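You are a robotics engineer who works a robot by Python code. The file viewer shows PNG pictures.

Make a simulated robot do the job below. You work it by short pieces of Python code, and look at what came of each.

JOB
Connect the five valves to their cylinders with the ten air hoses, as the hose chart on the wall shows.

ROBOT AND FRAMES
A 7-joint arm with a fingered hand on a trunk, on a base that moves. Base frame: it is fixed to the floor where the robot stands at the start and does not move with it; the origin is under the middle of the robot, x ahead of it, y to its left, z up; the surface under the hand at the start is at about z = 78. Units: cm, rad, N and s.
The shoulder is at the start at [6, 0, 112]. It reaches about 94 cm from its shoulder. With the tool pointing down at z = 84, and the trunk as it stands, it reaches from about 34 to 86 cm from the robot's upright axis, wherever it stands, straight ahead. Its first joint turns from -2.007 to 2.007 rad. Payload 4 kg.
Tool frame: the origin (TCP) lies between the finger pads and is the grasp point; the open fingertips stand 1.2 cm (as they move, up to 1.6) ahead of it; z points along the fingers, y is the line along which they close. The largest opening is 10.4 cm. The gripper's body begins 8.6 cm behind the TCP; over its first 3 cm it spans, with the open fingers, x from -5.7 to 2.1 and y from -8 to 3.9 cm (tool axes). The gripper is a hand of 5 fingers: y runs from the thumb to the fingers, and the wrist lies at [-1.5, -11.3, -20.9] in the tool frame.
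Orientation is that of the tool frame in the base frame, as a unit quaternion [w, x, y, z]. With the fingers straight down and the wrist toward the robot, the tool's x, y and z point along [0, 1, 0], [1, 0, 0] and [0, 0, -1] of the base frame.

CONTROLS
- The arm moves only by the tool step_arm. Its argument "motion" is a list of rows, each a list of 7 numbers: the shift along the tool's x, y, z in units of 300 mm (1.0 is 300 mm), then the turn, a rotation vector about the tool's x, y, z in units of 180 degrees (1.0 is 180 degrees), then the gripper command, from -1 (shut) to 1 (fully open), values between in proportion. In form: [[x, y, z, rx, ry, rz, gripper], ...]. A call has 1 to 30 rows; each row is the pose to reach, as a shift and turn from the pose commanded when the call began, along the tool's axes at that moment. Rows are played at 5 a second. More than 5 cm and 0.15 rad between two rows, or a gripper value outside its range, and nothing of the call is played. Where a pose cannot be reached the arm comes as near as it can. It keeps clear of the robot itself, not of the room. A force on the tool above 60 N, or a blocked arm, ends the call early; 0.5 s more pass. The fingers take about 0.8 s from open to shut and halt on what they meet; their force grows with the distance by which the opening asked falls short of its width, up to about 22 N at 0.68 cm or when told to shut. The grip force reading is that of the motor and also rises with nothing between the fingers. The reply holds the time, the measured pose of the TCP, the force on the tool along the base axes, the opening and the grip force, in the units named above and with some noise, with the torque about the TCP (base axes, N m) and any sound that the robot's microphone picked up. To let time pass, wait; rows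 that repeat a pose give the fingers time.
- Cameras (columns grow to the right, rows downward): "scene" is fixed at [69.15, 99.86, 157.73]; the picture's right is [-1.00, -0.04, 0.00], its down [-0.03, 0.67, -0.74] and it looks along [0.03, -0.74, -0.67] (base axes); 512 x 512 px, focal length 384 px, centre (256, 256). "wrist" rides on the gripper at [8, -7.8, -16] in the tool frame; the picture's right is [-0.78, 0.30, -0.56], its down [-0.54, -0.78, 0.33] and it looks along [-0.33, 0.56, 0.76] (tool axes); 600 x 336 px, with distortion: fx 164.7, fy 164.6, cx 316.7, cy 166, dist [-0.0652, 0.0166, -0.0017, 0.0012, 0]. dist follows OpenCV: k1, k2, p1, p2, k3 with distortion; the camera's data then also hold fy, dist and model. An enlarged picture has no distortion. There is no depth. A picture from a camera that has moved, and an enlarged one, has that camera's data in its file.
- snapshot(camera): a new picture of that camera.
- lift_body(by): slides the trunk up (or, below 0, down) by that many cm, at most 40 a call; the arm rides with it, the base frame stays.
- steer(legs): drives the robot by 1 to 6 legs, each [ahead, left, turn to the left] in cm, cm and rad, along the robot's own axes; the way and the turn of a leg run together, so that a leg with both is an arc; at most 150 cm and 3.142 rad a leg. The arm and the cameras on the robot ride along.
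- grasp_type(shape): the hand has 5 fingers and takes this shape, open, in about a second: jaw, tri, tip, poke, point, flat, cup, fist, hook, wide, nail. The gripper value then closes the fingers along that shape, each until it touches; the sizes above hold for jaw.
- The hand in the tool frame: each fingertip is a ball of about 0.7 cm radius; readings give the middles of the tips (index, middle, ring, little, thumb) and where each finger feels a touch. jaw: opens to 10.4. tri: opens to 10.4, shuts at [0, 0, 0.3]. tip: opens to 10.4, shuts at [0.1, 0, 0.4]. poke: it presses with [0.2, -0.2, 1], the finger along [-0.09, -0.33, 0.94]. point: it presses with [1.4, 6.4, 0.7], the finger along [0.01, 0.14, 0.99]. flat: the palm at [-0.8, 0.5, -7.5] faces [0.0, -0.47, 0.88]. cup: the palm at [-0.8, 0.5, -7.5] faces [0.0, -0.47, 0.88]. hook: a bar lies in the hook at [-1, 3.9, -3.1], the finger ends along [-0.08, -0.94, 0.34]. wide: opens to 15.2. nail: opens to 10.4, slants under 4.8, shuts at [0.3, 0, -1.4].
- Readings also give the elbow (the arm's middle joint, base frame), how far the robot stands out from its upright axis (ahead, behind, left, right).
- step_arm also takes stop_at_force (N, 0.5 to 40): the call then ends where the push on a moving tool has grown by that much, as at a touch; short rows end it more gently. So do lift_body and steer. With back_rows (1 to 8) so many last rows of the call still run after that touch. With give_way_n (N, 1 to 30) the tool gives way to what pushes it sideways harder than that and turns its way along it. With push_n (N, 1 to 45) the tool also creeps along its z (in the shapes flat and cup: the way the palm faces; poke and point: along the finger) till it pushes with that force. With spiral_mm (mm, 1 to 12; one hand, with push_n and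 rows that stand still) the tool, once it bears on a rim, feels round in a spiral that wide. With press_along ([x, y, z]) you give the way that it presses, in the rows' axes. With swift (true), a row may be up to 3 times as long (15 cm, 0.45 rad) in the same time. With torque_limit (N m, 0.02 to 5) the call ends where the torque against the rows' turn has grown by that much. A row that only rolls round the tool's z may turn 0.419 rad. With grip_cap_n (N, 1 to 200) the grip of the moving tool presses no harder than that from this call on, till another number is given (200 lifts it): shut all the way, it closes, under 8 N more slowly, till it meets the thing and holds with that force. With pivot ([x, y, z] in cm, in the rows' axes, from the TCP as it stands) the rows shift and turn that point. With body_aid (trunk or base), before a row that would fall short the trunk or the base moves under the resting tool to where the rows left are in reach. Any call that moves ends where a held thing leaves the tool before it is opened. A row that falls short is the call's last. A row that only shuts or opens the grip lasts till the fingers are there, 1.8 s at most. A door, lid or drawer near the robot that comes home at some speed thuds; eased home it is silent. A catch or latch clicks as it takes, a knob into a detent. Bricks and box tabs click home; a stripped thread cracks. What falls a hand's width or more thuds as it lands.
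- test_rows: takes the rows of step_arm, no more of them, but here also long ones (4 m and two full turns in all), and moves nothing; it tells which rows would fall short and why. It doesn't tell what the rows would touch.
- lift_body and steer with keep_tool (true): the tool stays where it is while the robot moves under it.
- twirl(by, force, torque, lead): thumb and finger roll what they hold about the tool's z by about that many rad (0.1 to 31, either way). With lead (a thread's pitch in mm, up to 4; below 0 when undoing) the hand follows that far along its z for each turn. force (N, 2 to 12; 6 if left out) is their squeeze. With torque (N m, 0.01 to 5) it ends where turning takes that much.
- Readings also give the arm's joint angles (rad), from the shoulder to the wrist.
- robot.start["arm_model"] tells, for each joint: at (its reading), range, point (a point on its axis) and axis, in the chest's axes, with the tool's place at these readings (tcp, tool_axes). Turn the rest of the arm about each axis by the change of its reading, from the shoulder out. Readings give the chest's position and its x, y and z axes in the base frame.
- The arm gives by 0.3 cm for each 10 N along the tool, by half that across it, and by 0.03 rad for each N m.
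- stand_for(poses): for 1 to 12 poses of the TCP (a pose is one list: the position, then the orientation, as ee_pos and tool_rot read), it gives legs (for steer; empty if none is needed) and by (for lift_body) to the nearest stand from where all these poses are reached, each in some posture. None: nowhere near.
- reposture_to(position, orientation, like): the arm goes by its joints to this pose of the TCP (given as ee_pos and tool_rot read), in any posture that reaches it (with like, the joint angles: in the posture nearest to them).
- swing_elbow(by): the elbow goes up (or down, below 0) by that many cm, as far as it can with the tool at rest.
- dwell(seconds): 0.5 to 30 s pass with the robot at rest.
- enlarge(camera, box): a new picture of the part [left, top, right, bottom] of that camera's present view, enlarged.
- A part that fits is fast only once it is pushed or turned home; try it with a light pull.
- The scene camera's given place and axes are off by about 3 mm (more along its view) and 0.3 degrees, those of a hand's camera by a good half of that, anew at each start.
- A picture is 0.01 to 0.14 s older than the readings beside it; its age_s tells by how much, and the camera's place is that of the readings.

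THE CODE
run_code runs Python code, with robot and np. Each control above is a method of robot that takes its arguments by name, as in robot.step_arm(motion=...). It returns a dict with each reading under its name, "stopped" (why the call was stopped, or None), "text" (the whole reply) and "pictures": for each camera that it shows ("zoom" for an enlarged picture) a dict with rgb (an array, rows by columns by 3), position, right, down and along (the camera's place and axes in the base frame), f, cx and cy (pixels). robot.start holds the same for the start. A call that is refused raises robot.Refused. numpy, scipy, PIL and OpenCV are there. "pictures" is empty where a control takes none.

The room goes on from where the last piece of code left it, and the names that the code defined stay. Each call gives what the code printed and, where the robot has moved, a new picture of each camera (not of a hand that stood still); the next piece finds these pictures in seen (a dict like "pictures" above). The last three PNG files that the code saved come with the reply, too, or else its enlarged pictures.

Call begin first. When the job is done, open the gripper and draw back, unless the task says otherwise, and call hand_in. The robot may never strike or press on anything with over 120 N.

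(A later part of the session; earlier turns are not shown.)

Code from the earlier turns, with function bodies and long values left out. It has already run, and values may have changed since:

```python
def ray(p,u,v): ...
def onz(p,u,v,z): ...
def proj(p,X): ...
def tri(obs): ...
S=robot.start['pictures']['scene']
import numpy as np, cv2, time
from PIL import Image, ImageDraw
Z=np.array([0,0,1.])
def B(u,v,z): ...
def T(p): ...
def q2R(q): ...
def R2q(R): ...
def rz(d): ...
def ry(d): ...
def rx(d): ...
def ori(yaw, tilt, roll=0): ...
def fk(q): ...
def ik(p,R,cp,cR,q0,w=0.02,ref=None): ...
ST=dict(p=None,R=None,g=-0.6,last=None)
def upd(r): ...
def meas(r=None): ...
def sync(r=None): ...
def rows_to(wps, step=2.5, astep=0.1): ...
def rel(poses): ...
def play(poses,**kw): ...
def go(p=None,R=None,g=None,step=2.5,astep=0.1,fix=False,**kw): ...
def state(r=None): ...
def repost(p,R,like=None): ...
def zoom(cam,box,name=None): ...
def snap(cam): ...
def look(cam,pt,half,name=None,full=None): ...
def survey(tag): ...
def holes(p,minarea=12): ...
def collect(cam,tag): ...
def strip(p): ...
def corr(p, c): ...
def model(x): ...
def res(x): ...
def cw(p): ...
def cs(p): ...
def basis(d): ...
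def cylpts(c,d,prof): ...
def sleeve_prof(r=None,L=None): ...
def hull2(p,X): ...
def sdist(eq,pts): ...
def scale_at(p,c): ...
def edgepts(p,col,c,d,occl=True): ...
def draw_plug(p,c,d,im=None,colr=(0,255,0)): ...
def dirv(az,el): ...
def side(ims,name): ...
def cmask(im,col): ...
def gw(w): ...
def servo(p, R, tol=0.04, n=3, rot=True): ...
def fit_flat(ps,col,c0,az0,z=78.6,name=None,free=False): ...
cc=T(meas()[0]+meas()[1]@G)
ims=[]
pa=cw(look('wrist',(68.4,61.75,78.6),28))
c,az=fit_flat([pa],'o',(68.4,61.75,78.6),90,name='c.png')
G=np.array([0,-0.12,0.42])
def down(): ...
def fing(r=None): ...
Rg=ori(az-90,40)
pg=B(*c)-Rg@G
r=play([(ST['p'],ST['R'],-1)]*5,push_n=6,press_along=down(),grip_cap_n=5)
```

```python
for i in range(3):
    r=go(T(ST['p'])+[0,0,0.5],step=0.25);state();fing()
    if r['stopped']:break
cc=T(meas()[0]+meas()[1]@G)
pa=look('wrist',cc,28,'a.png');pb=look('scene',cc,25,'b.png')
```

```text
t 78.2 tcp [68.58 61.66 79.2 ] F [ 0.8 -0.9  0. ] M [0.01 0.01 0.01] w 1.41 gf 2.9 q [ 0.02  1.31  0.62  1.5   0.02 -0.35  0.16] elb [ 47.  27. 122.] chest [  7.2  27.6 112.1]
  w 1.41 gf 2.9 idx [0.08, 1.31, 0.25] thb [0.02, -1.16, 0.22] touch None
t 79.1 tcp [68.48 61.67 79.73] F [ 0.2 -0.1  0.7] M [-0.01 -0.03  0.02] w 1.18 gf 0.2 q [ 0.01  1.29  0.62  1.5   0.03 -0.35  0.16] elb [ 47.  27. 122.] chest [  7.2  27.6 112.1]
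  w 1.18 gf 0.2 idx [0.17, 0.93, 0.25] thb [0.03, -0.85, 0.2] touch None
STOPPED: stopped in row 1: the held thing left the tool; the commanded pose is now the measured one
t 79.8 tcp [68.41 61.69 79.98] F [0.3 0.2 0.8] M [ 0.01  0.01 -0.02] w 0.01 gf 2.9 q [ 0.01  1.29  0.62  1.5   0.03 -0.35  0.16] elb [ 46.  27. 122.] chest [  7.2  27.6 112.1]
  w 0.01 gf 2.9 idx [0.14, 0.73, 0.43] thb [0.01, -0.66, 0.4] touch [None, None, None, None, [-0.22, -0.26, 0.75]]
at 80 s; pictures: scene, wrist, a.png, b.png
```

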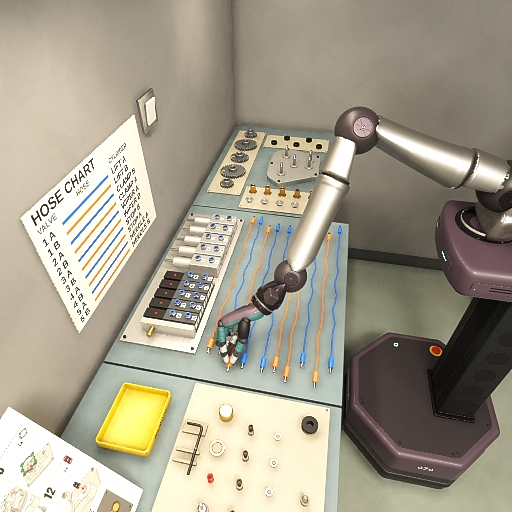

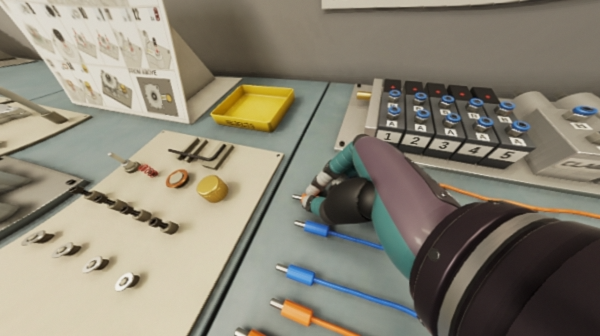

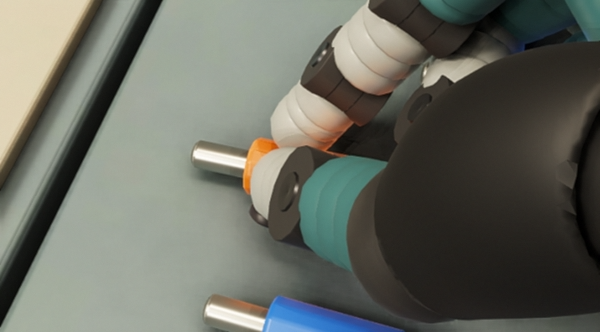

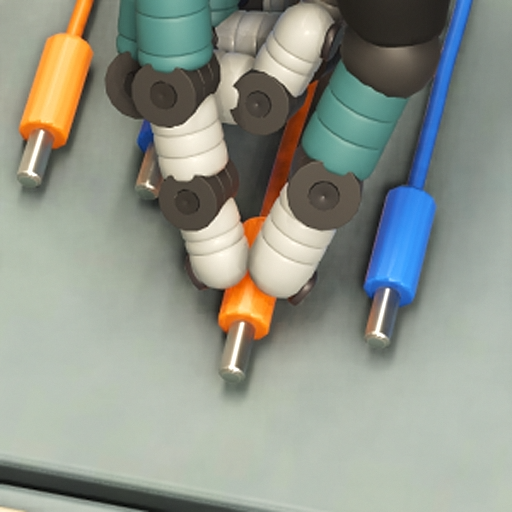

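```python
def regrasp_look(c,az,tilt=40,col='o',w=1.9,back=8,name='c.png'):
    R=ori(az-90,tilt);d=dirv(np.radians(az),0)
    go(T(ST['p'])+[0,0,2.5],g=gw(w),step=1.2)
    go(np.array(c)-T(d)*back+[0,0,6],R)
    pa=cw(look('wrist',c,28));return fit_flat([pa],col,c,az,name=name)
def touchdown(c,az,tilt=40,dyaw=0,roll=0,along=0,w=1.9):
    Rg=ori(az-90+dyaw,tilt,roll);pg=B(*c)-Rg@G+along*dirv(np.radians(az),0)
    go(T(pg)+[0,0,3.5],Rg,gw(w));go(T(pg)+[0,0,1.0],step=1);print('servo',servo(pg+1.0*Z,Rg,n=2))
    r=go(T(ST['p'])-[0,0,1.5],step=0.12,stop_at_force=1.5);state();fing()
c,az=regrasp_look(c,az)
touchdown(c,az)
r=play([(ST['p'],ST['R'],-1)]*1,grip_cap_n=6);fing();r=upd(robot.dwell(seconds=1));state();fing()
for i in range(4):
    r=go(T(ST['p'])+[0,0,0.3],step=0.15);state();fing()
    if r['stopped']:break
cc=T(meas()[0]+meas()[1]@G)
pa=look('wrist',cc,28,'a.png');pb=look('scene',cc,25,'b.png')
```

```text
plug [68.79 61.92 78.6 ] az 92.1 el 0 res 0.59
servo [ 0.042  0.048 -0.128]
STOPPED: stopped in row 10: the force on the tool changed by as much as was asked; the commanded pose now lies on the row's line, as far along as the tool got
t 88.7 tcp [68.99 61.54 79.27] F [ 0.5 -0.1  1.6] M [-0.05 -0.02  0.02] w 2.12 gf 0.1 q [ 0.05  1.33  0.65  1.47 -0.05 -0.3   0.15] elb [ 47.  26. 120.] chest [  7.2  27.6 112.1]
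  w 2.12 gf 0.1 idx [0.02, 1.7, 0.42] thb [-0.07, -1.8, 0.29] touch [None, None, [-3.49, 2.62, -2.9], None, [-0.44, -2.09, 1.21]]
  w 0.75 gf 6.0 idx [0.14, 0.99, 0.45] thb [0.03, -1.06, 0.31] touch [[-0.04, 0.64, 0.51], None, None, None, [-0.12, -0.45, 0.56]]
t 91.4 tcp [68.96 61.48 79.27] F [-0.1  0.6  1.5] M [ 0.01  0.   -0.03] w 0.76 gf 5.9 q [ 0.05  1.33  0.65  1.47 -0.05 -0.3   0.15] elb [ 47.  26. 120.] chest [  7.2  27.6 112.1]
  w 0.76 gf 5.9 idx [0.14, 0.99, 0.45] thb [0.03, -1.06, 0.31] touch [[-0.15, 0.63, 0.48], None, None, None, [-0.18, -0.51, 0.47]]
t 92.4 tcp [68.97 61.51 79.7 ] F [-0.   0.2  2.3] M [-0.    0.01  0.  ] w 0.62 gf 4.3 q [ 0.05  1.32  0.65  1.48 -0.04 -0.3   0.15] elb [ 47.  26. 121.] chest [  7.2  27.6 112.1]
  w 0.62 gf 4.3 idx [0.19, 0.65, 0.27] thb [0.04, -0.6, 0.25] touch [[0.04, 0.27, 0.42], None, None, None, [-0.07, -0.1, 0.4]]
t 93.5 tcp [69.04 61.38 79.84] F [ 0.3 -0.1  1. ] M [ 0.01 -0.04  0.03] w 0.02 gf 4.8 q [ 0.05  1.31  0.65  1.48 -0.04 -0.3   0.15] elb [ 47.  26. 121.] chest [  7.2  27.6 112.1]
  w 0.02 gf 4.8 idx [0.05, 0.54, 0.43] thb [0.0, -0.89, 0.34] touch [[-0.07, 0.21, 0.8], None, None, None, None]
STOPPED: stopped in row 2: the held thing left the tool; the commanded pose is now the measured one
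t 94.9 tcp [69.02 61.43 80.04] F [ 0.2 -0.9  0.7] M [-0.02 -0.   -0.02] w 0.02 gf 3.4 q [ 0.05  1.3   0.65  1.48 -0.04 -0.3   0.15] elb [ 47.  26. 121.] chest [  7.2  27.6 112.1]
  w 0.02 gf 3.4 idx [0.15, 0.56, 0.42] thb [-0.04, -0.6, 0.26] touch None
at 95 s; pictures: scene, wrist, c.png, a.png, b.png
```

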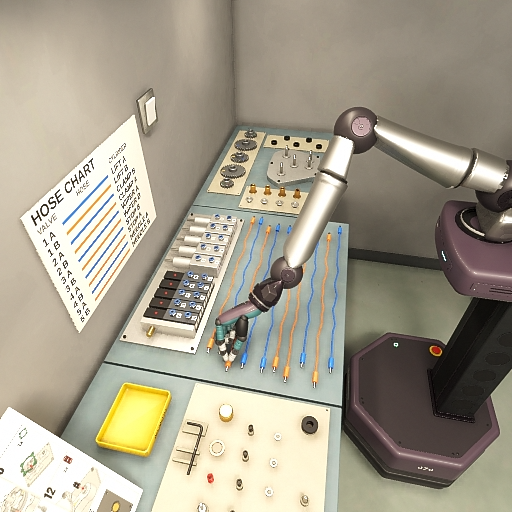

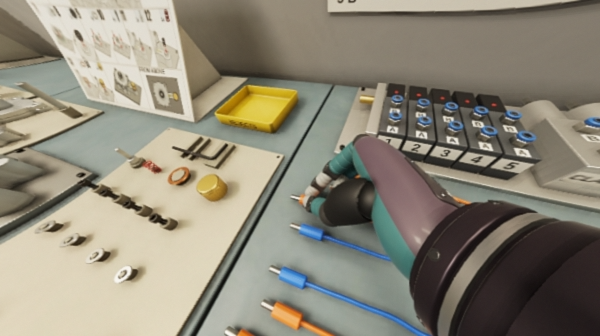

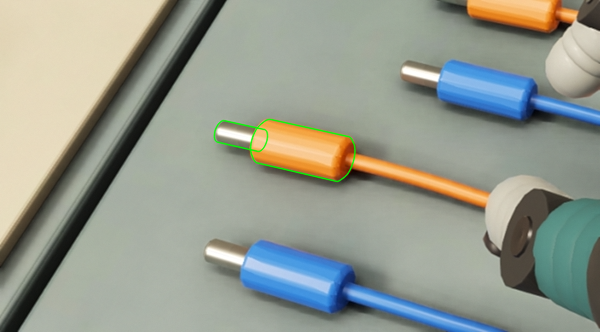

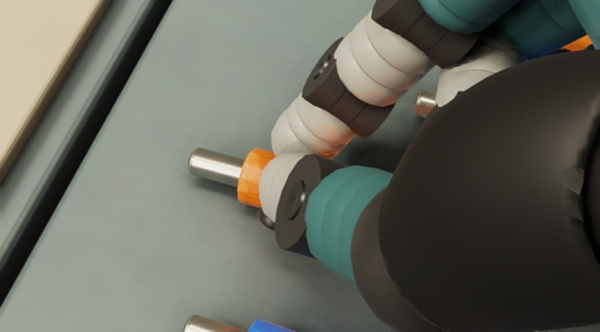

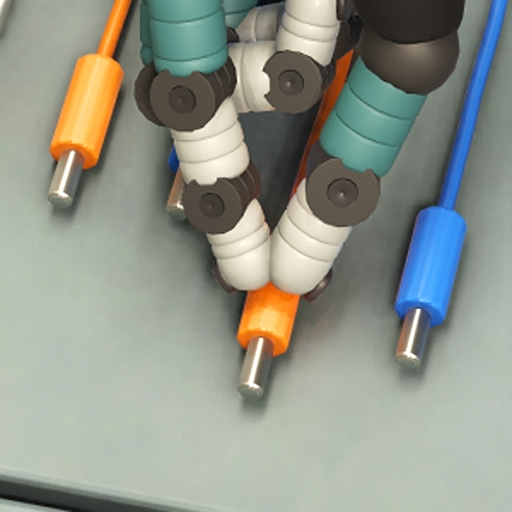

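```python
ST['g']=-1
go(T(ST['p'])+[0,0,2],g=gw(1.9),step=1);go((66,45,94),ori(0,10));go((64,20,90),ori(0,-40));state()
pb=cs(zoom('scene',[240,205,310,275],'b.png'))
pa=cw(look('wrist',(66,11,78.6),45,'a.png'))
```

```text
t 101.9 tcp [63.66 20.1  89.79] F [ 0.2 -0.6  0. ] M [-0.03  0.01  0.04] w 2.03 gf 0.0 q [-0.87  1.06 -0.97  1.93  0.1  -0.06  0.11] elb [ 32.  51. 129.] chest [  7.1  27.7 112. ]
at 102 s; pictures: scene, wrist, b.png, a.png
```

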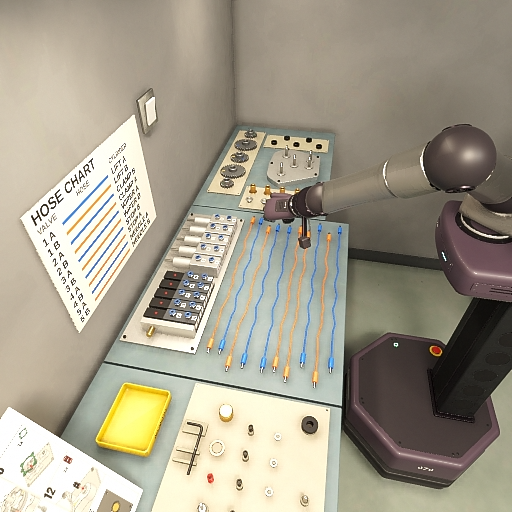

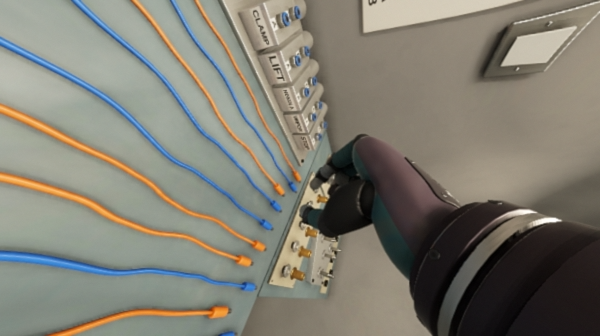

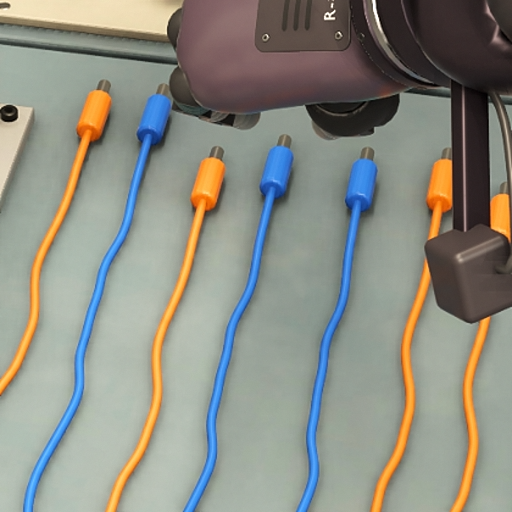

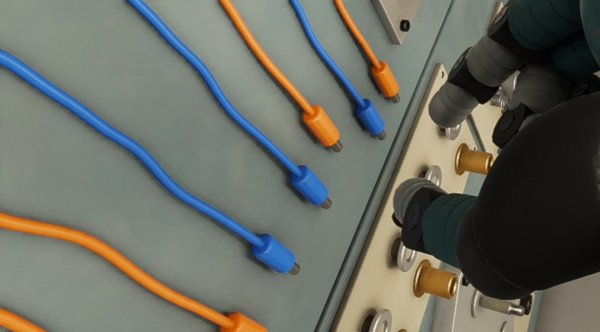

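```python
print(T(onz(pb,208,183,78.6)))
c0=T(onz(pb,208,183,78.6))
fit_flat([pb],'o',c0,-90)
c,az=fit_flat([pa],'o',c0,-90,name='c.png')
c,az=fit_flat([pa,pb],'o',c0,-90,name='c.png')
touchdown(c,az+180,tilt=-55)
r=play([(ST['p'],ST['R'],-1)]*1,grip_cap_n=4);fing();r=upd(robot.dwell(seconds=1));state();fing()
cc=T(meas()[0]+meas()[1]@G)
pa=look('wrist',cc,28,'a.png');pb=look('scene',cc+[-3,8,0],45,'b.png')
```

```text
[68.22  11.444 78.6  ]
plug [68.19 11.54 78.6 ] az -89.7 el 0 res 0.96
plug [68.13 11.26 78.6 ] az -90.3 el 0 res 0.82
plug [68.18 11.49 78.6 ] az -89.8 el 0 res 1.74
servo [ 0.072 -0.085 -0.009]
STOPPED: stopped in row 10: the force on the tool changed by as much as was asked; the commanded pose now lies on the row's line, as far along as the tool got
t 108.8 tcp [68.29 11.9  79.14] F [0.7 0.7 0.3] M [-0.03 -0.02  0.02] w 2.06 gf 0.1 q [-0.79  1.67 -1.08  1.62  0.28 -0.06  0.22] elb [ 37.  52. 109.] chest [  7.1  27.6 112. ]
  w 2.06 gf 0.1 idx [-0.05, 1.65, 0.47] thb [-0.03, -1.82, 0.24] touch [[0.25, 1.9, 1.4], None, None, None, None]
  w 0.45 gf 4.1 idx [0.11, 1.03, 0.5] thb [-0.06, -1.21, 0.31] touch [[0.24, 0.7, 0.71], None, None, None, [0.13, -0.65, 0.44]]
t 111.1 tcp [68.22 11.95 79.12] F [0.3 0.5 2.9] M [0.   0.   0.01] w 0.41 gf 3.8 q [-0.79  1.67 -1.08  1.62  0.28 -0.06  0.22] elb [ 38.  52. 108.] chest [  7.1  27.7 112. ]
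  w 0.41 gf 3.8 idx [0.11, 1.03, 0.5] thb [-0.06, -1.21, 0.31] touch [[0.23, 0.76, 0.65], None, None, None, [0.08, -0.69, 0.43]]
at 111 s; pictures: scene, wrist, c.png, a.png, b.png
```

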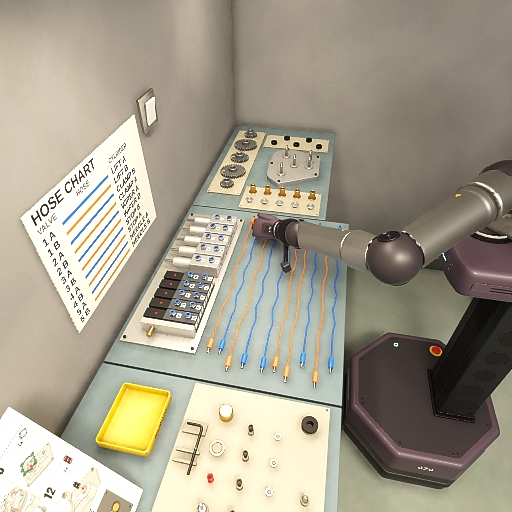

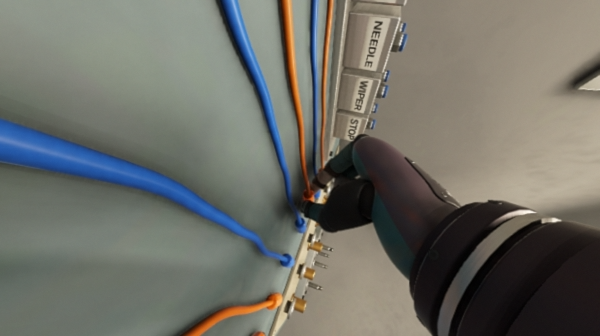

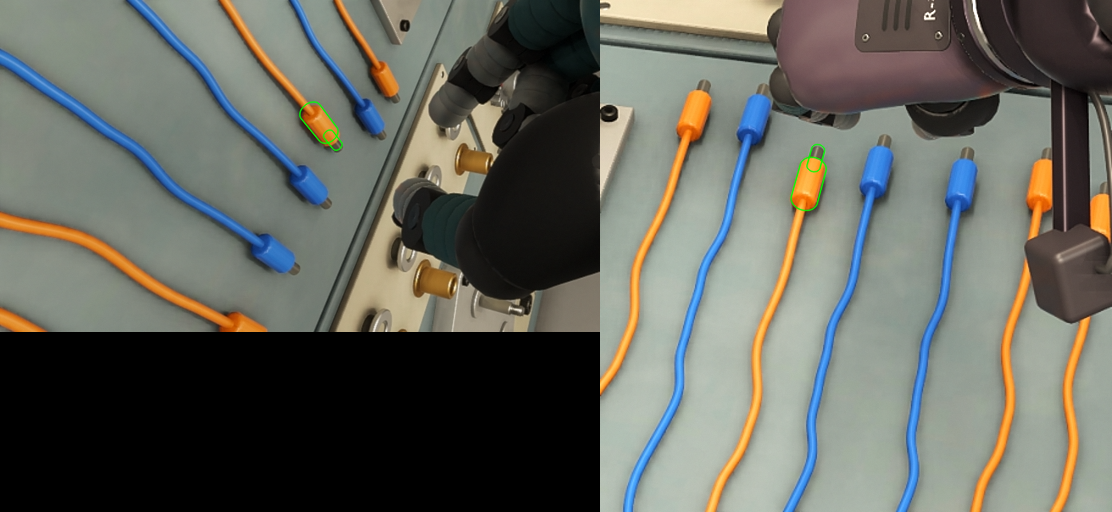

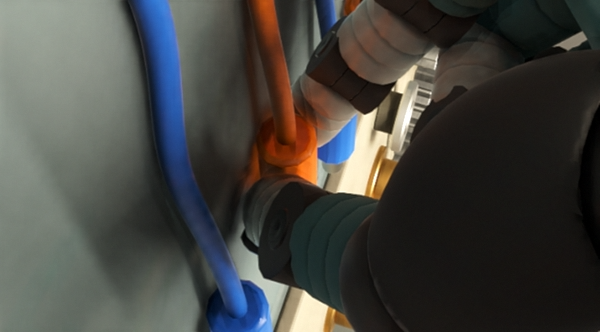

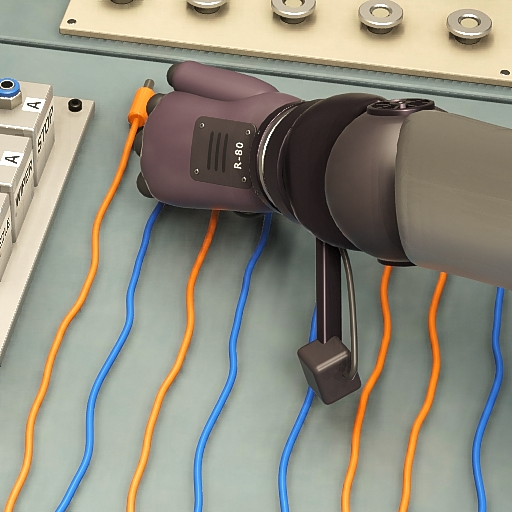

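```python
ims=[]
for i in range(4):
    r=go(T(ST['p'])+[0,0,0.3],step=0.3);state();fing()
    ims.append(look('wrist',T(meas()[0]+meas()[1]@G),28)['rgb'][40:300,150:450])
    if r['stopped']:break
side(ims,'a.png')
```

```text
t 111.8 tcp [68.22 11.9  79.32] F [0.3 0.5 0.1] M [-0.02 -0.01  0.02] w 0.49 gf 2.9 q [-0.78  1.66 -1.08  1.63  0.27 -0.06  0.22] elb [ 38.  52. 109.] chest [  7.1  27.6 112. ]
  w 0.49 gf 2.9 idx [0.12, 0.98, 0.42] thb [0.08, -1.23, 0.22] touch [[0.25, 0.53, 0.55], None, None, None, [0.2, -0.7, 0.43]]
t 112.5 tcp [68.29 11.77 79.56] F [0.3 0.4 0.2] M [-0.01  0.04 -0.03] w 0.58 gf 3.2 q [-0.78  1.65 -1.08  1.63  0.27 -0.06  0.22] elb [ 38.  52. 109.] chest [  7.1  27.6 112. ]
  w 0.58 gf 3.2 idx [0.12, 0.98, 0.42] thb [0.11, -1.3, 0.29] touch [[0.22, 0.49, 0.51], None, None, None, [0.2, -0.66, 0.32]]
t 113.4 tcp [68.37 11.73 79.8 ] F [-0.2 -0.   0.6] M [-0.03  0.05  0.01] w 0.58 gf 2.8 q [-0.78  1.64 -1.08  1.64  0.26 -0.06  0.21] elb [ 38.  52. 110.] chest [  7.1  27.6 112. ]
  w 0.58 gf 2.8 idx [0.12, 0.98, 0.42] thb [0.11, -1.3, 0.29] touch [[0.18, 0.55, 0.5], None, None, None, [0.21, -0.74, 0.37]]
t 114.0 tcp [68.28 11.67 80.14] F [ 0.4  0.5 -0.9] M [ 0.01 -0.01  0.02] w 0.55 gf 3.0 q [-0.78  1.63 -1.08  1.64  0.26 -0.06  0.21] elb [ 38.  52. 110.] chest [  7.1  27.6 112. ]
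  w 0.55 gf 3.0 idx [0.12, 0.98, 0.42] thb [-0.02, -1.32, 0.3] touch [[0.14, 0.42, 0.49], None, None, None, [0.12, -0.74, 0.39]]
at 114 s; pictures: scene, wrist, a.png
```

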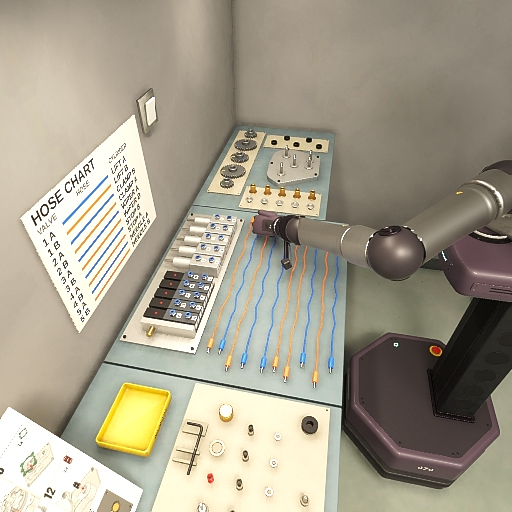

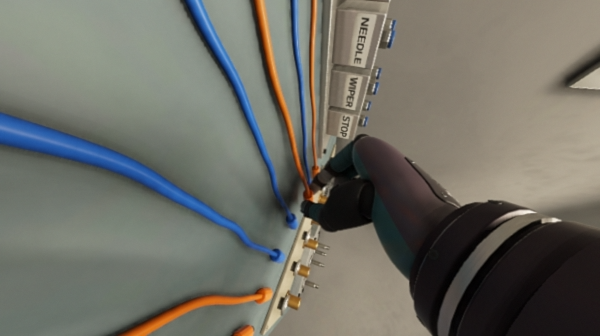

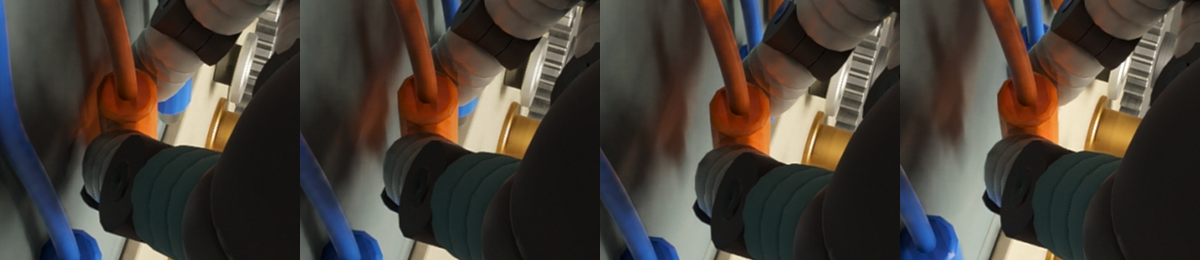

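```python
def gview(box=(262,165,362,221)): return zoom('wrist',box)
ims=[gview()['rgb'][:,120:480]]
r=upd(robot.dwell(seconds=10));fing();ims.append(gview()['rgb'][:,120:480])
for cap in (6,9):
    r=play([(ST['p'],ST['R'],-1)]*5,grip_cap_n=cap);fing();r=upd(robot.dwell(seconds=2));fing();ims.append(gview()['rgb'][:,120:480])
side(ims,'a.png')
```

```text
w 0.49 gf 2.6 idx [0.12, 0.98, 0.42] thb [0.0, -1.16, 0.25] touch [[0.05, 0.52, 0.52], None, None, None, [0.27, -0.67, 0.38]]
  w 0.49 gf 2.8 idx [0.12, 0.98, 0.42] thb [0.0, -1.16, 0.25] touch [[-0.02, 0.37, 0.51], None, None, None, [0.2, -0.71, 0.44]]
  w 0.49 gf 2.8 idx [0.12, 0.98, 0.42] thb [0.0, -1.16, 0.25] touch [[0.14, 0.46, 0.48], None, None, None, [0.17, -0.69, 0.37]]
  w 0.47 gf 3.9 idx [0.0, 0.95, 0.49] thb [0.0, -1.16, 0.25] touch [[0.23, 0.54, 0.53], None, None, None, [0.26, -0.6, 0.4]]
  w 0.47 gf 4.5 idx [0.0, 0.95, 0.49] thb [0.0, -1.16, 0.25] touch [[0.19, 0.52, 0.48], None, None, None, [0.21, -0.69, 0.41]]
at 130 s; pictures: scene, wrist, a.png
```

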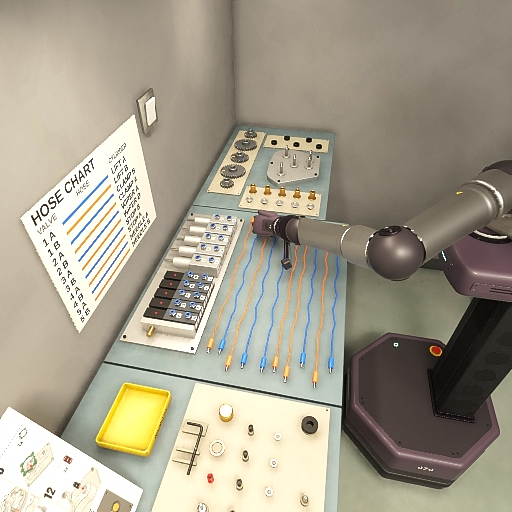

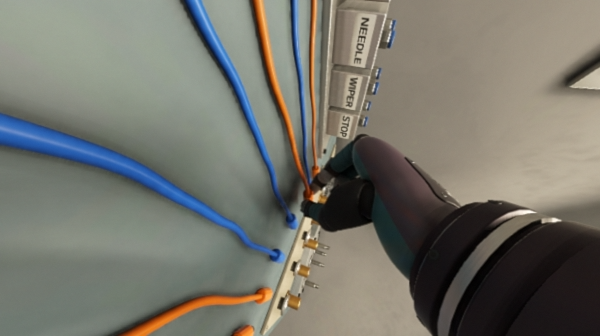

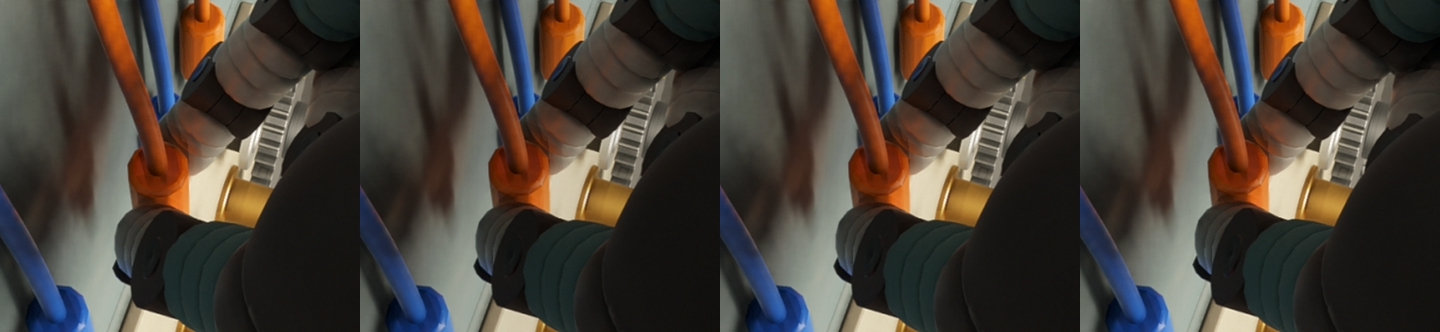

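```python
ims=[]
for cap in (14,22):
    r=play([(ST['p'],ST['R'],-1)]*5,grip_cap_n=cap);fing();r=upd(robot.dwell(seconds=3));fing();ims.append(gview()['rgb'][:,120:480])
side(ims,'a.png')
```

```text
w 0.41 gf 6.5 idx [0.0, 0.95, 0.49] thb [0.06, -1.12, 0.3] touch [[0.18, 0.51, 0.49], None, None, None, [0.2, -0.58, 0.39]]
  w 0.42 gf 6.2 idx [0.0, 0.95, 0.49] thb [0.1, -1.11, 0.31] touch [[0.15, 0.47, 0.48], None, None, None, [0.2, -0.61, 0.39]]
  w 0.45 gf 9.8 idx [0.11, 0.95, 0.44] thb [0.1, -1.11, 0.31] touch [[0.17, 0.51, 0.46], None, None, None, [0.29, -0.57, 0.45]]
  w 0.41 gf 9.4 idx [0.12, 0.96, 0.47] thb [0.1, -1.11, 0.31] touch [[0.16, 0.5, 0.49], None, None, None, [0.22, -0.64, 0.34]]
at 138 s; pictures: scene, wrist, a.png
```

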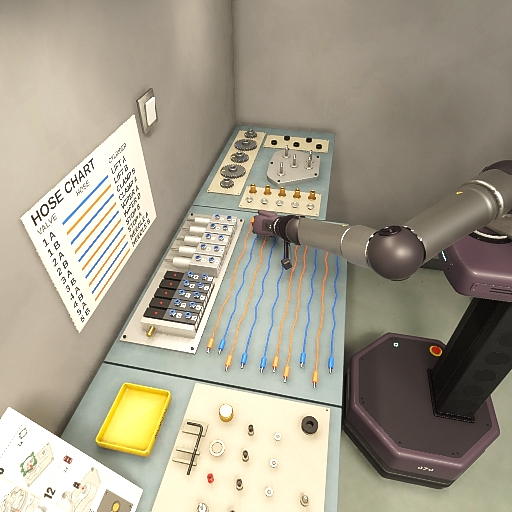

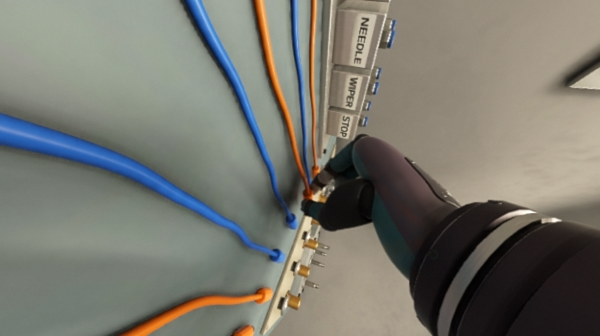

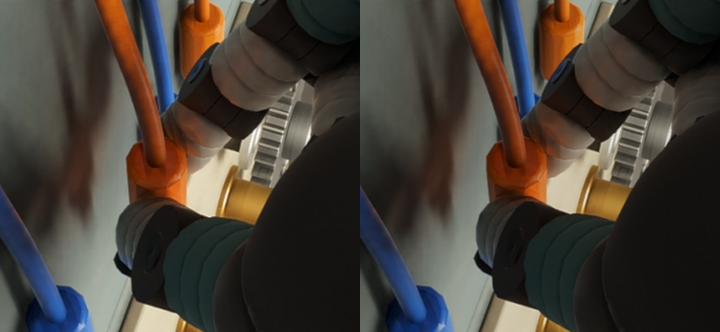

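```python
go((68,13,86),step=1.5);fing()
go((70,16,94),ori(-20,-10),step=1.5,astep=0.08);fing();state()
Image.fromarray(zoom('scene',[150,170,370,390])['rgb']).save('a.png')
go((74,20,95),ori(-70,35),step=1.5,astep=0.08);fing();state()
Image.fromarray(zoom('scene',[150,170,370,390])['rgb']).save('b.png')
gv=gview();Image.fromarray(gv['rgb']).save('c.png')
```

```text
w 0.4 gf 9.9 idx [0.06, 0.88, 0.4] thb [-0.03, -1.06, 0.26] touch [[0.1, 0.44, 0.47], None, None, None, [0.28, -0.58, 0.43]]
  w 0.4 gf 9.6 idx [0.06, 0.88, 0.4] thb [-0.03, -1.06, 0.26] touch [[0.07, 0.47, 0.52], None, None, None, [0.18, -0.58, 0.44]]
t 142.7 tcp [70.21 15.84 93.98] F [-0.3 -0.  -0.6] M [ 0.01  0.   -0.02] w 0.4 gf 9.6 q [-0.27  0.76 -0.55  1.65  0.21  0.22  0.06] elb [ 36.  34. 138.] chest [  7.1  27.6 112.1]
  w 0.38 gf 9.9 idx [0.08, 1.07, 0.47] thb [-0.05, -0.98, 0.3] touch [[0.08, 0.62, 0.49], None, None, None, [0.16, -0.51, 0.42]]
t 146.5 tcp [74.08 19.8  94.94] F [-0.8  0.1 -0.9] M [-0.02  0.03  0.01] w 0.38 gf 9.9 q [-0.47  0.84 -0.68  1.76  0.83 -0.05  0.74] elb [ 36.  39. 136.] chest [  7.1  27.6 112.1]
at 147 s; pictures: scene, wrist, a.png, b.png, c.png
```

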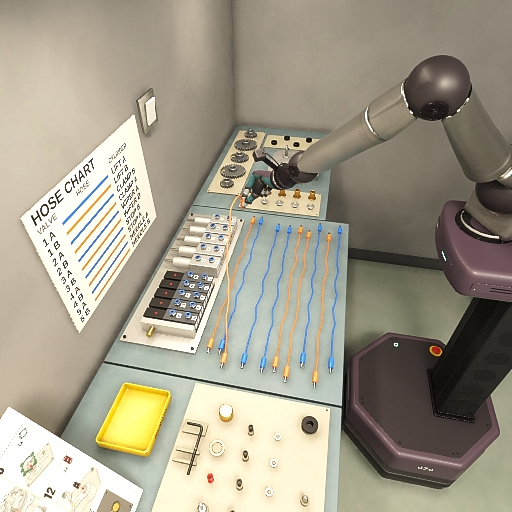

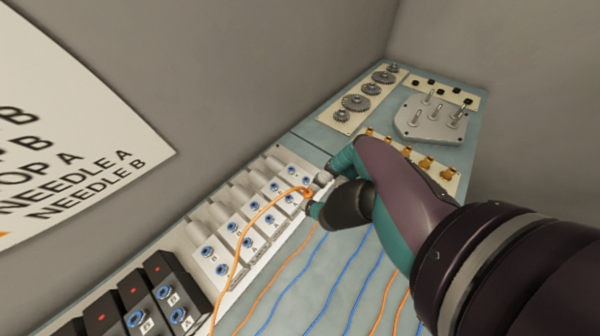

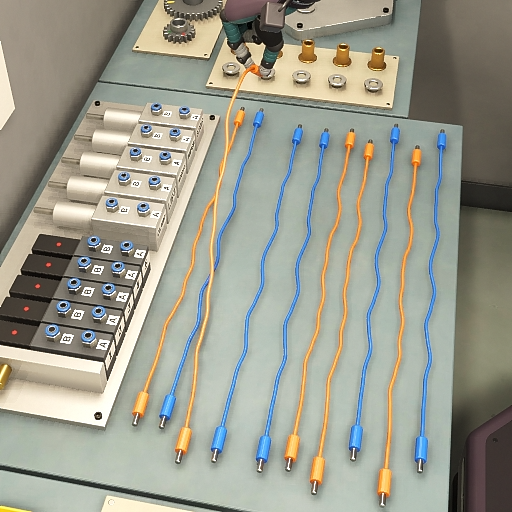

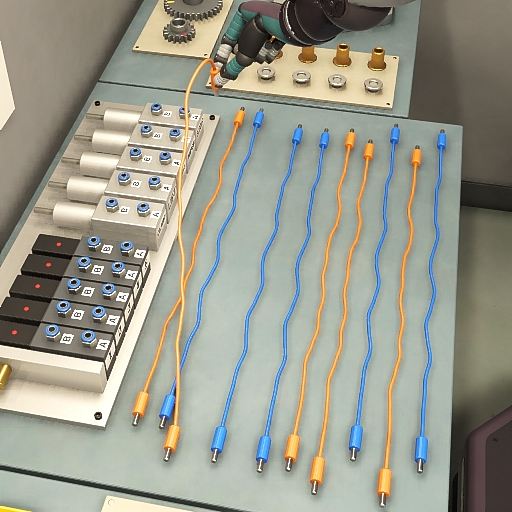

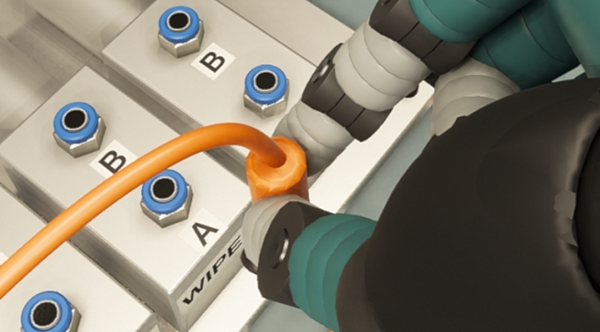

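```python
HV=[]
def hview(half=16):
    mp,mR=meas();p=cs(look('scene',T(mp+mR@G)+[0,0,-0.5],half));HV.append((p,mp,mR));return p['rgb']
r=upd(robot.dwell(seconds=.5))
i1=hview();mp,mR=meas();HV.append((cw(gv),mp,mR))
go((76,22,92),ori(-120,35),step=1.5,astep=0.08);fing();state();i2=hview()
go((76,22,92),ori(-20,35),step=1.5,astep=0.08);fing();state();i3=hview()
side([i1,i2,i3],'a.png')
```

```text
w 0.42 gf 10.3 idx [0.08, 1.07, 0.47] thb [0.14, -0.99, 0.28] touch [[0.08, 0.55, 0.49], None, None, None, [0.17, -0.55, 0.39]]
t 149.8 tcp [76.07 21.84 91.95] F [0.2 0.2 0.4] M [ 0.   -0.02  0.  ] w 0.42 gf 10.3 q [-0.78  1.61 -1.52  1.18  0.78  1.13  2.12] elb [ 37.  52. 110.] chest [  7.1  27.7 112. ]
STOPPED: stopped in row 17: the held thing left the tool; the commanded pose is now the measured one
  w 0.01 gf 11.1 idx [0.07, 0.57, 0.37] thb [-0.22, -0.62, 0.32] touch None
t 153.7 tcp [75.93 21.93 91.84] F [-0.1 -0.3  0.1] M [ 0.03  0.06 -0.01] w 0.01 gf 11.1 q [-0.02  0.8  -0.14  1.71  0.45 -0.22  0.64] elb [ 38.  28. 136.] chest [  7.2  27.5 112. ]
at 154 s; pictures: scene, wrist, a.png
```

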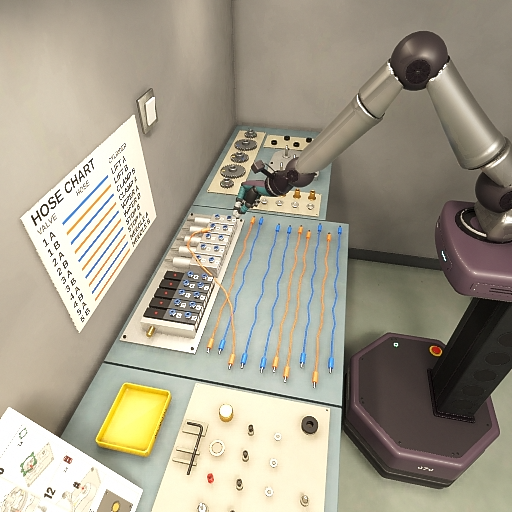

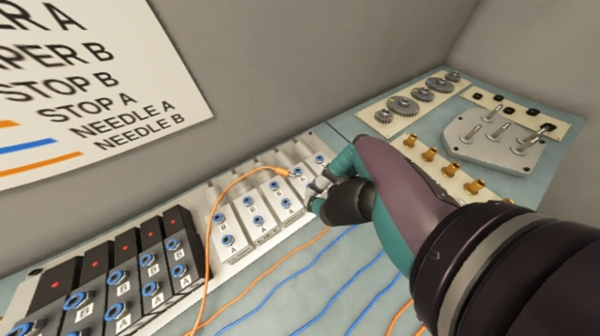

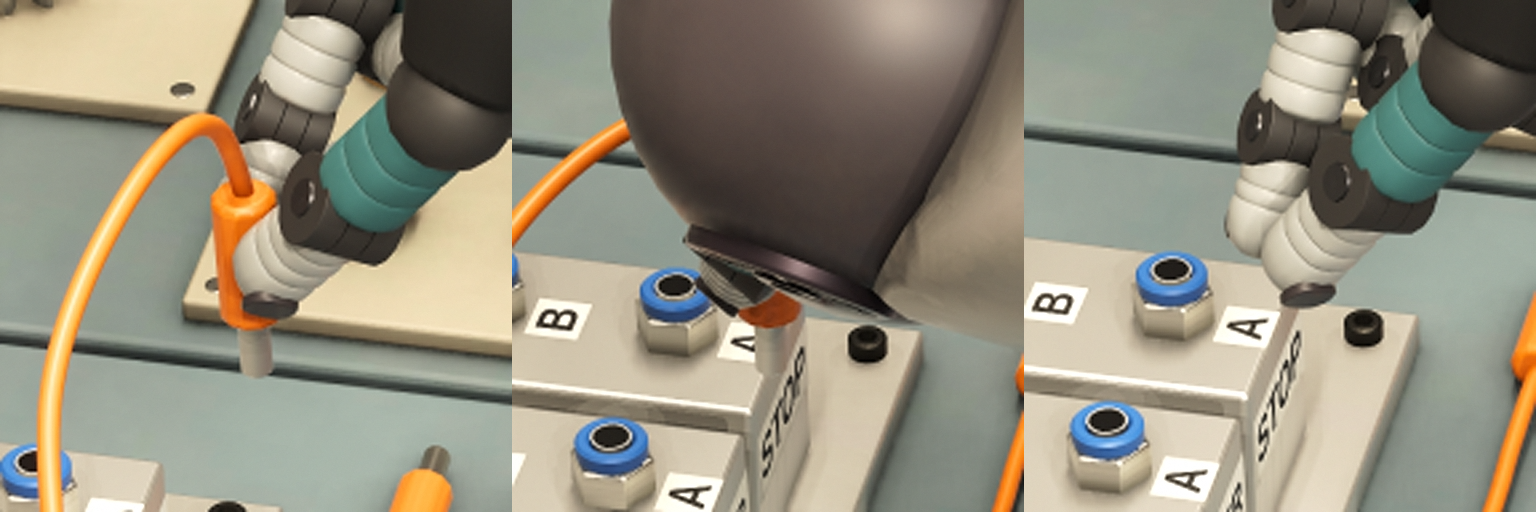

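```python
ST['g']=-1
pa=cw(look('wrist',(83,19,84),35,'a.png'))
pb=cs(look('scene',(83,19,84),28,'b.png'))
Image.fromarray(zoom('scene',[150,190,350,390])['rgb']).save('c.png')
```

```text
at 155 s; pictures: a.png, b.png, c.png
```

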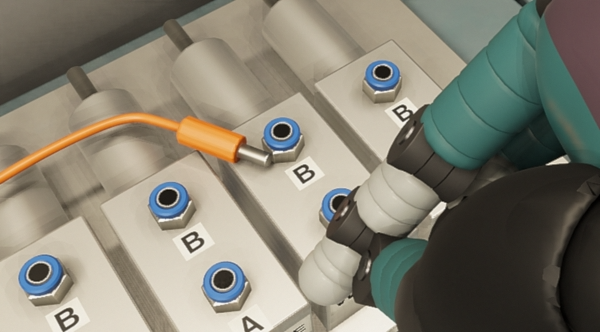

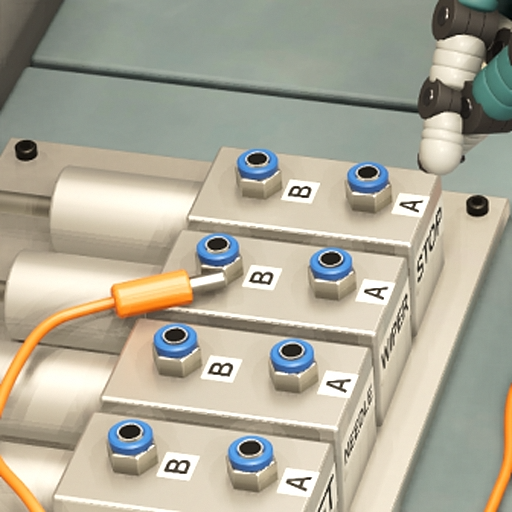

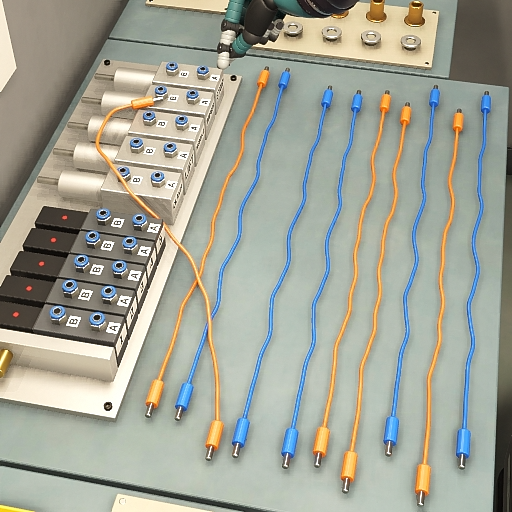

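```python
def cross_pts(p1,uv,p2,col,zr=(78,100)):
    o,d=ray(p1,*uv);m=cmask(p2['rgb'],col)
    ts=np.arange(3,160,0.03);X=o+np.outer(ts,d);ok=(X[:,2]>zr[0])&(X[:,2]<zr[1]);X=X[ok]
    q=proj(p2,X);H,W=m.shape;ins=(q[:,0]>=0)&(q[:,0]<W)&(q[:,1]>=0)&(q[:,1]<H)
    v=np.zeros(len(X),bool);v[ins]=m[q[ins,1].astype(int),q[ins,0].astype(int)]>0
    from scipy.ndimage import label
    l,n=label(v);return [(T(X[l==i].mean(0)).round(2),round(0.03*(l==i).sum(),2)) for i in range(1,n+1)]
for uv in [(208,139),(165,122),(135,119),(100,126),(60,145),(10,172)]: print(uv,cross_pts(pa,uv,pb,'o'))
print(T(tri([(pa,269,161),(pb,227,278)])[0]))
print('wall',T(onz(cs(S),105,362,78)),T(onz(cs(S),191,206,78)))
```

```text
(208, 139) [(array([86.23, 21.29, 84.01]), np.float64(0.9)), (array([87.12, 21.02, 82.68]), np.float64(2.16))]
(165, 122) [(array([88.76, 22.07, 82.91]), np.float64(1.29)), (array([91.32, 21.48, 79.42]), np.float64(0.12)), (array([91.85, 21.35, 78.69]), np.float64(1.65))]
(135, 119) [(array([89.93, 22.94, 82.52]), np.float64(2.67)), (array([90.77, 22.79, 81.42]), np.float64(0.06))]
(100, 126) []
(60, 145) [(array([88.63, 26.06, 85.  ]), np.float64(3.51))]
(10, 172) [(array([86.36, 27.83, 87.85]), np.float64(1.02)), (array([88.43, 27.99, 85.23]), np.float64(0.03)), (array([88.46, 27.99, 85.18]), np.float64(0.03)), (array([88.88, 28.02, 84.65]), np.float64(1.26))]
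[84.175 19.796 83.406]
wall [97.578 67.257 78.   ] [97.912  2.494 78.   ]
at 155 s; pictures: none, as the robot has not moved
```

```python
go((78,22,94),ori(0,0),gw(1.9));r=upd(robot.dwell(seconds=.5));state()
p1=cw(look('wrist',(89,25,83),30,'a.png'))
go((90,20,93));r=upd(robot.dwell(seconds=.5));state()
p2=cw(look('wrist',(89,25,83),34,'b.png'))
```

```text
t 159.1 tcp [77.94 21.81 93.91] F [ 0.1 -0.3  0.4] M [-0.04  0.   -0.01] w 2.04 gf 0.1 q [ 0.26  0.83  0.2   1.38 -0.18  0.3  -0.01] elb [ 38.  21. 136.] chest [  7.2  27.6 112. ]
t 161.1 tcp [89.95 19.74 93.02] F [-0.1 -0.1 -0.1] M [0.02 0.   0.  ] w 2.05 gf 0.0 q [ 0.22  1.21  0.23  0.67 -0.18  0.63 -0.09] elb [ 45.  21. 124.] chest [  7.2  27.6 112. ]
at 161 s; pictures: scene, wrist, a.png, b.png
```

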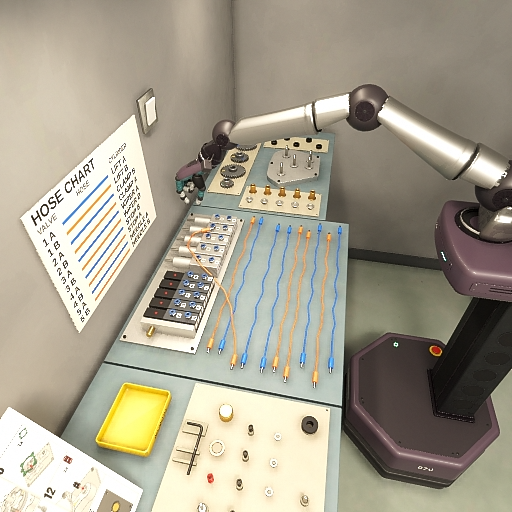

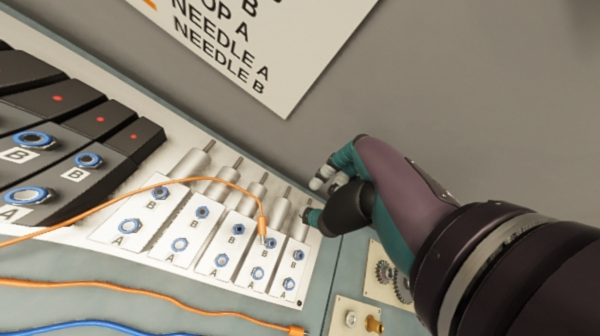

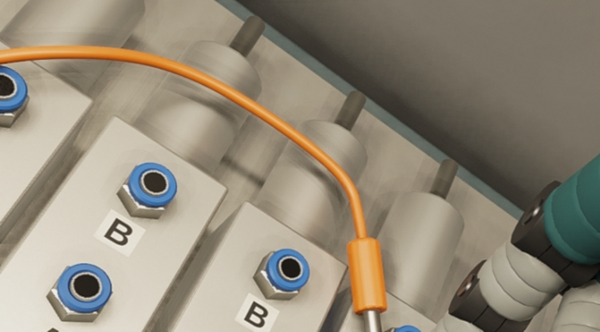

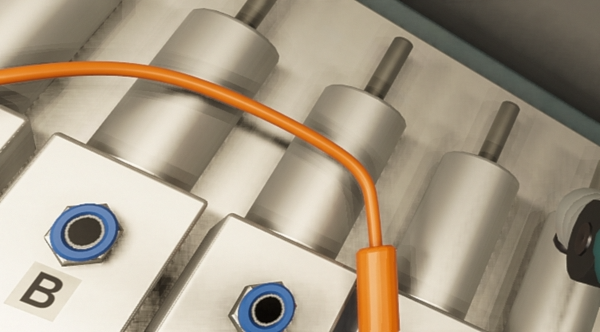

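```python
for uv in [(375,240),(370,195),(345,158),(320,141),(270,116),(220,93),(160,74),(100,68),(30,72)]: print(uv,cross_pts(p2,uv,p1,'o',(79,90)))
print('cyl top edge',T(tri([(p2,360,87),(p1,340,124)])[0]))
```

```text
(375, 240) [(array([87.98, 21.62, 82.16]), np.float64(3.45))]
(370, 195) [(array([88.98, 22.63, 83.  ]), np.float64(1.53))]
(345, 158) [(array([89.61, 23.93, 83.21]), np.float64(1.23))]
(320, 141) [(array([89.7 , 24.89, 83.31]), np.float64(1.17))]
(270, 116) [(array([89.59, 26.58, 83.6 ]), np.float64(1.11))]
(220, 93) [(array([89.52, 28.13, 83.59]), np.float64(1.26))]
(160, 74) [(array([89.19, 29.74, 83.73]), np.float64(1.17))]
(100, 68) [(array([88.53, 31.01, 83.99]), np.float64(1.29))]
(30, 72) [(array([87.59, 32.18, 84.29]), np.float64(1.59))]
cyl top edge [92.238 24.457 82.281]
at 161 s; pictures: none, as the robot has not moved
```

```python
Rg=ori(0,0);pg=B(89.62,25.8,83.4)-Rg@G
go(T(pg)+[0,0,4],Rg,gw(2.0));print(servo(pg+4*Z,Rg,n=2));r=go(T(ST['p'])-[0,0,4],step=0.5,stop_at_force=2);state()
r=play([(ST['p'],ST['R'],-1)]*1,grip_cap_n=9);r=upd(robot.dwell(seconds=.5));fing()
i1=gview()['rgb']
r=go(T(ST['p'])+[0,0,5],step=0.8);fing()
side([i1,gview()['rgb']],'a.png');look('scene',(86,25,86),45,'b.png')
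```

```text
[-0.008 -0.056 -0.03 ]
t 166.7 tcp [89.84 25.9  83.79] F [0.4 1.  0. ] M [-0.03 -0.    0.  ] w 2.05 gf 0.0 q [ 0.11  1.33  0.17  0.71 -0.19  0.46  0.02] elb [ 47.  24. 120.] chest [  7.3  27.5 112. ]
  w 0.0 gf 8.7 idx [0.27, 0.31, 0.34] thb [0.13, -0.57, 0.31] touch None
  w 0.0 gf 8.8 idx [0.27, 0.31, 0.34] thb [0.13, -0.57, 0.31] touch None
at 171 s; pictures: scene, wrist, a.png, b.png
```

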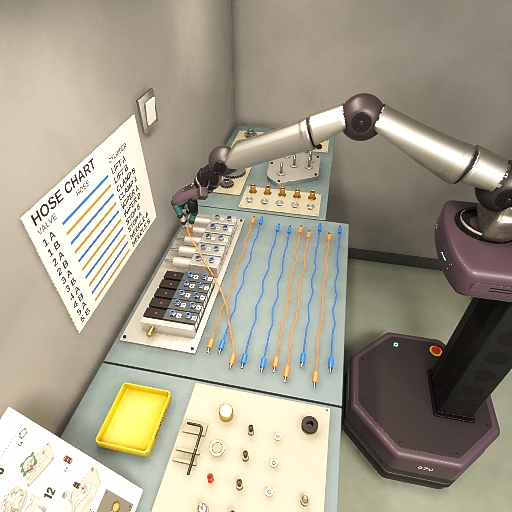

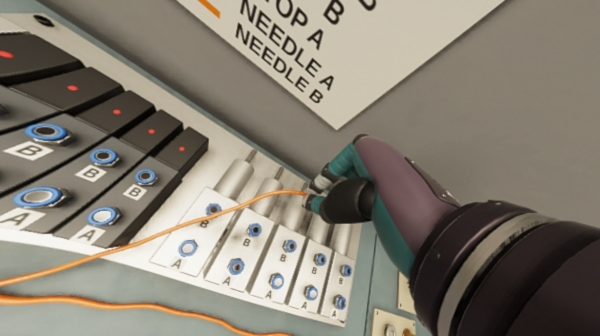

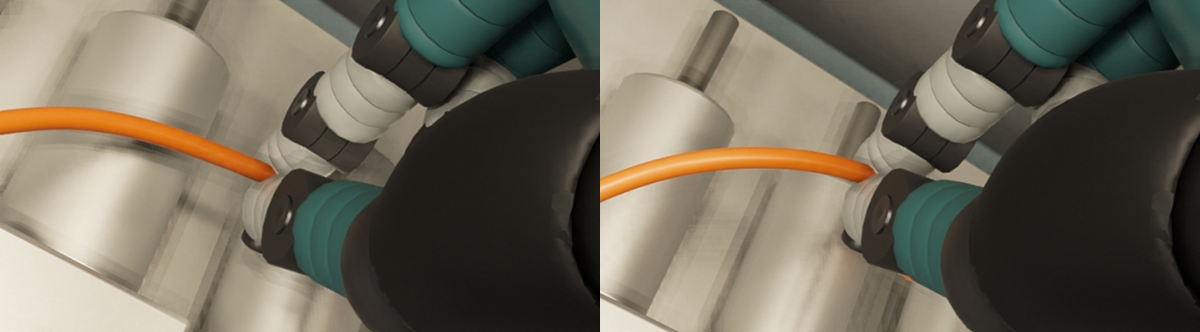

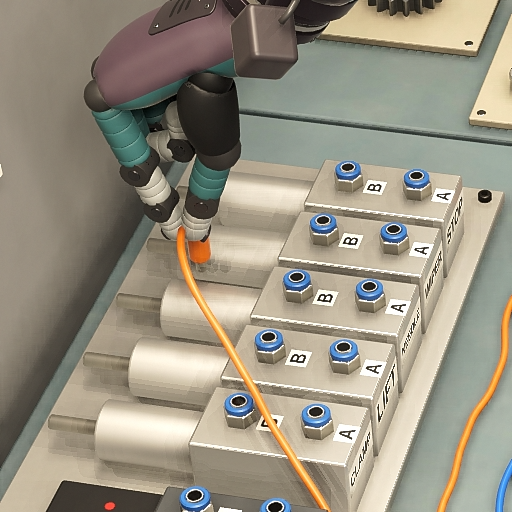

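```python
go((89,26,93),step=1.2);go((68.5,20,93),step=1.5);go((68.5,18,86),step=1);fing()
Image.fromarray(zoom('scene',[170,190,370,390])['rgb']).save('a.png')
go((68.5,18,81),step=0.7);fing()
Image.fromarray(zoom('scene',[170,190,370,390])['rgb']).save('b.png')
```

```text
w 0.0 gf 8.6 idx [0.27, 0.31, 0.34] thb [0.13, -0.57, 0.31] touch None
  w 0.0 gf 8.5 idx [0.27, 0.31, 0.34] thb [0.13, -0.57, 0.31] touch None
at 181 s; pictures: scene, wrist, a.png, b.png
```

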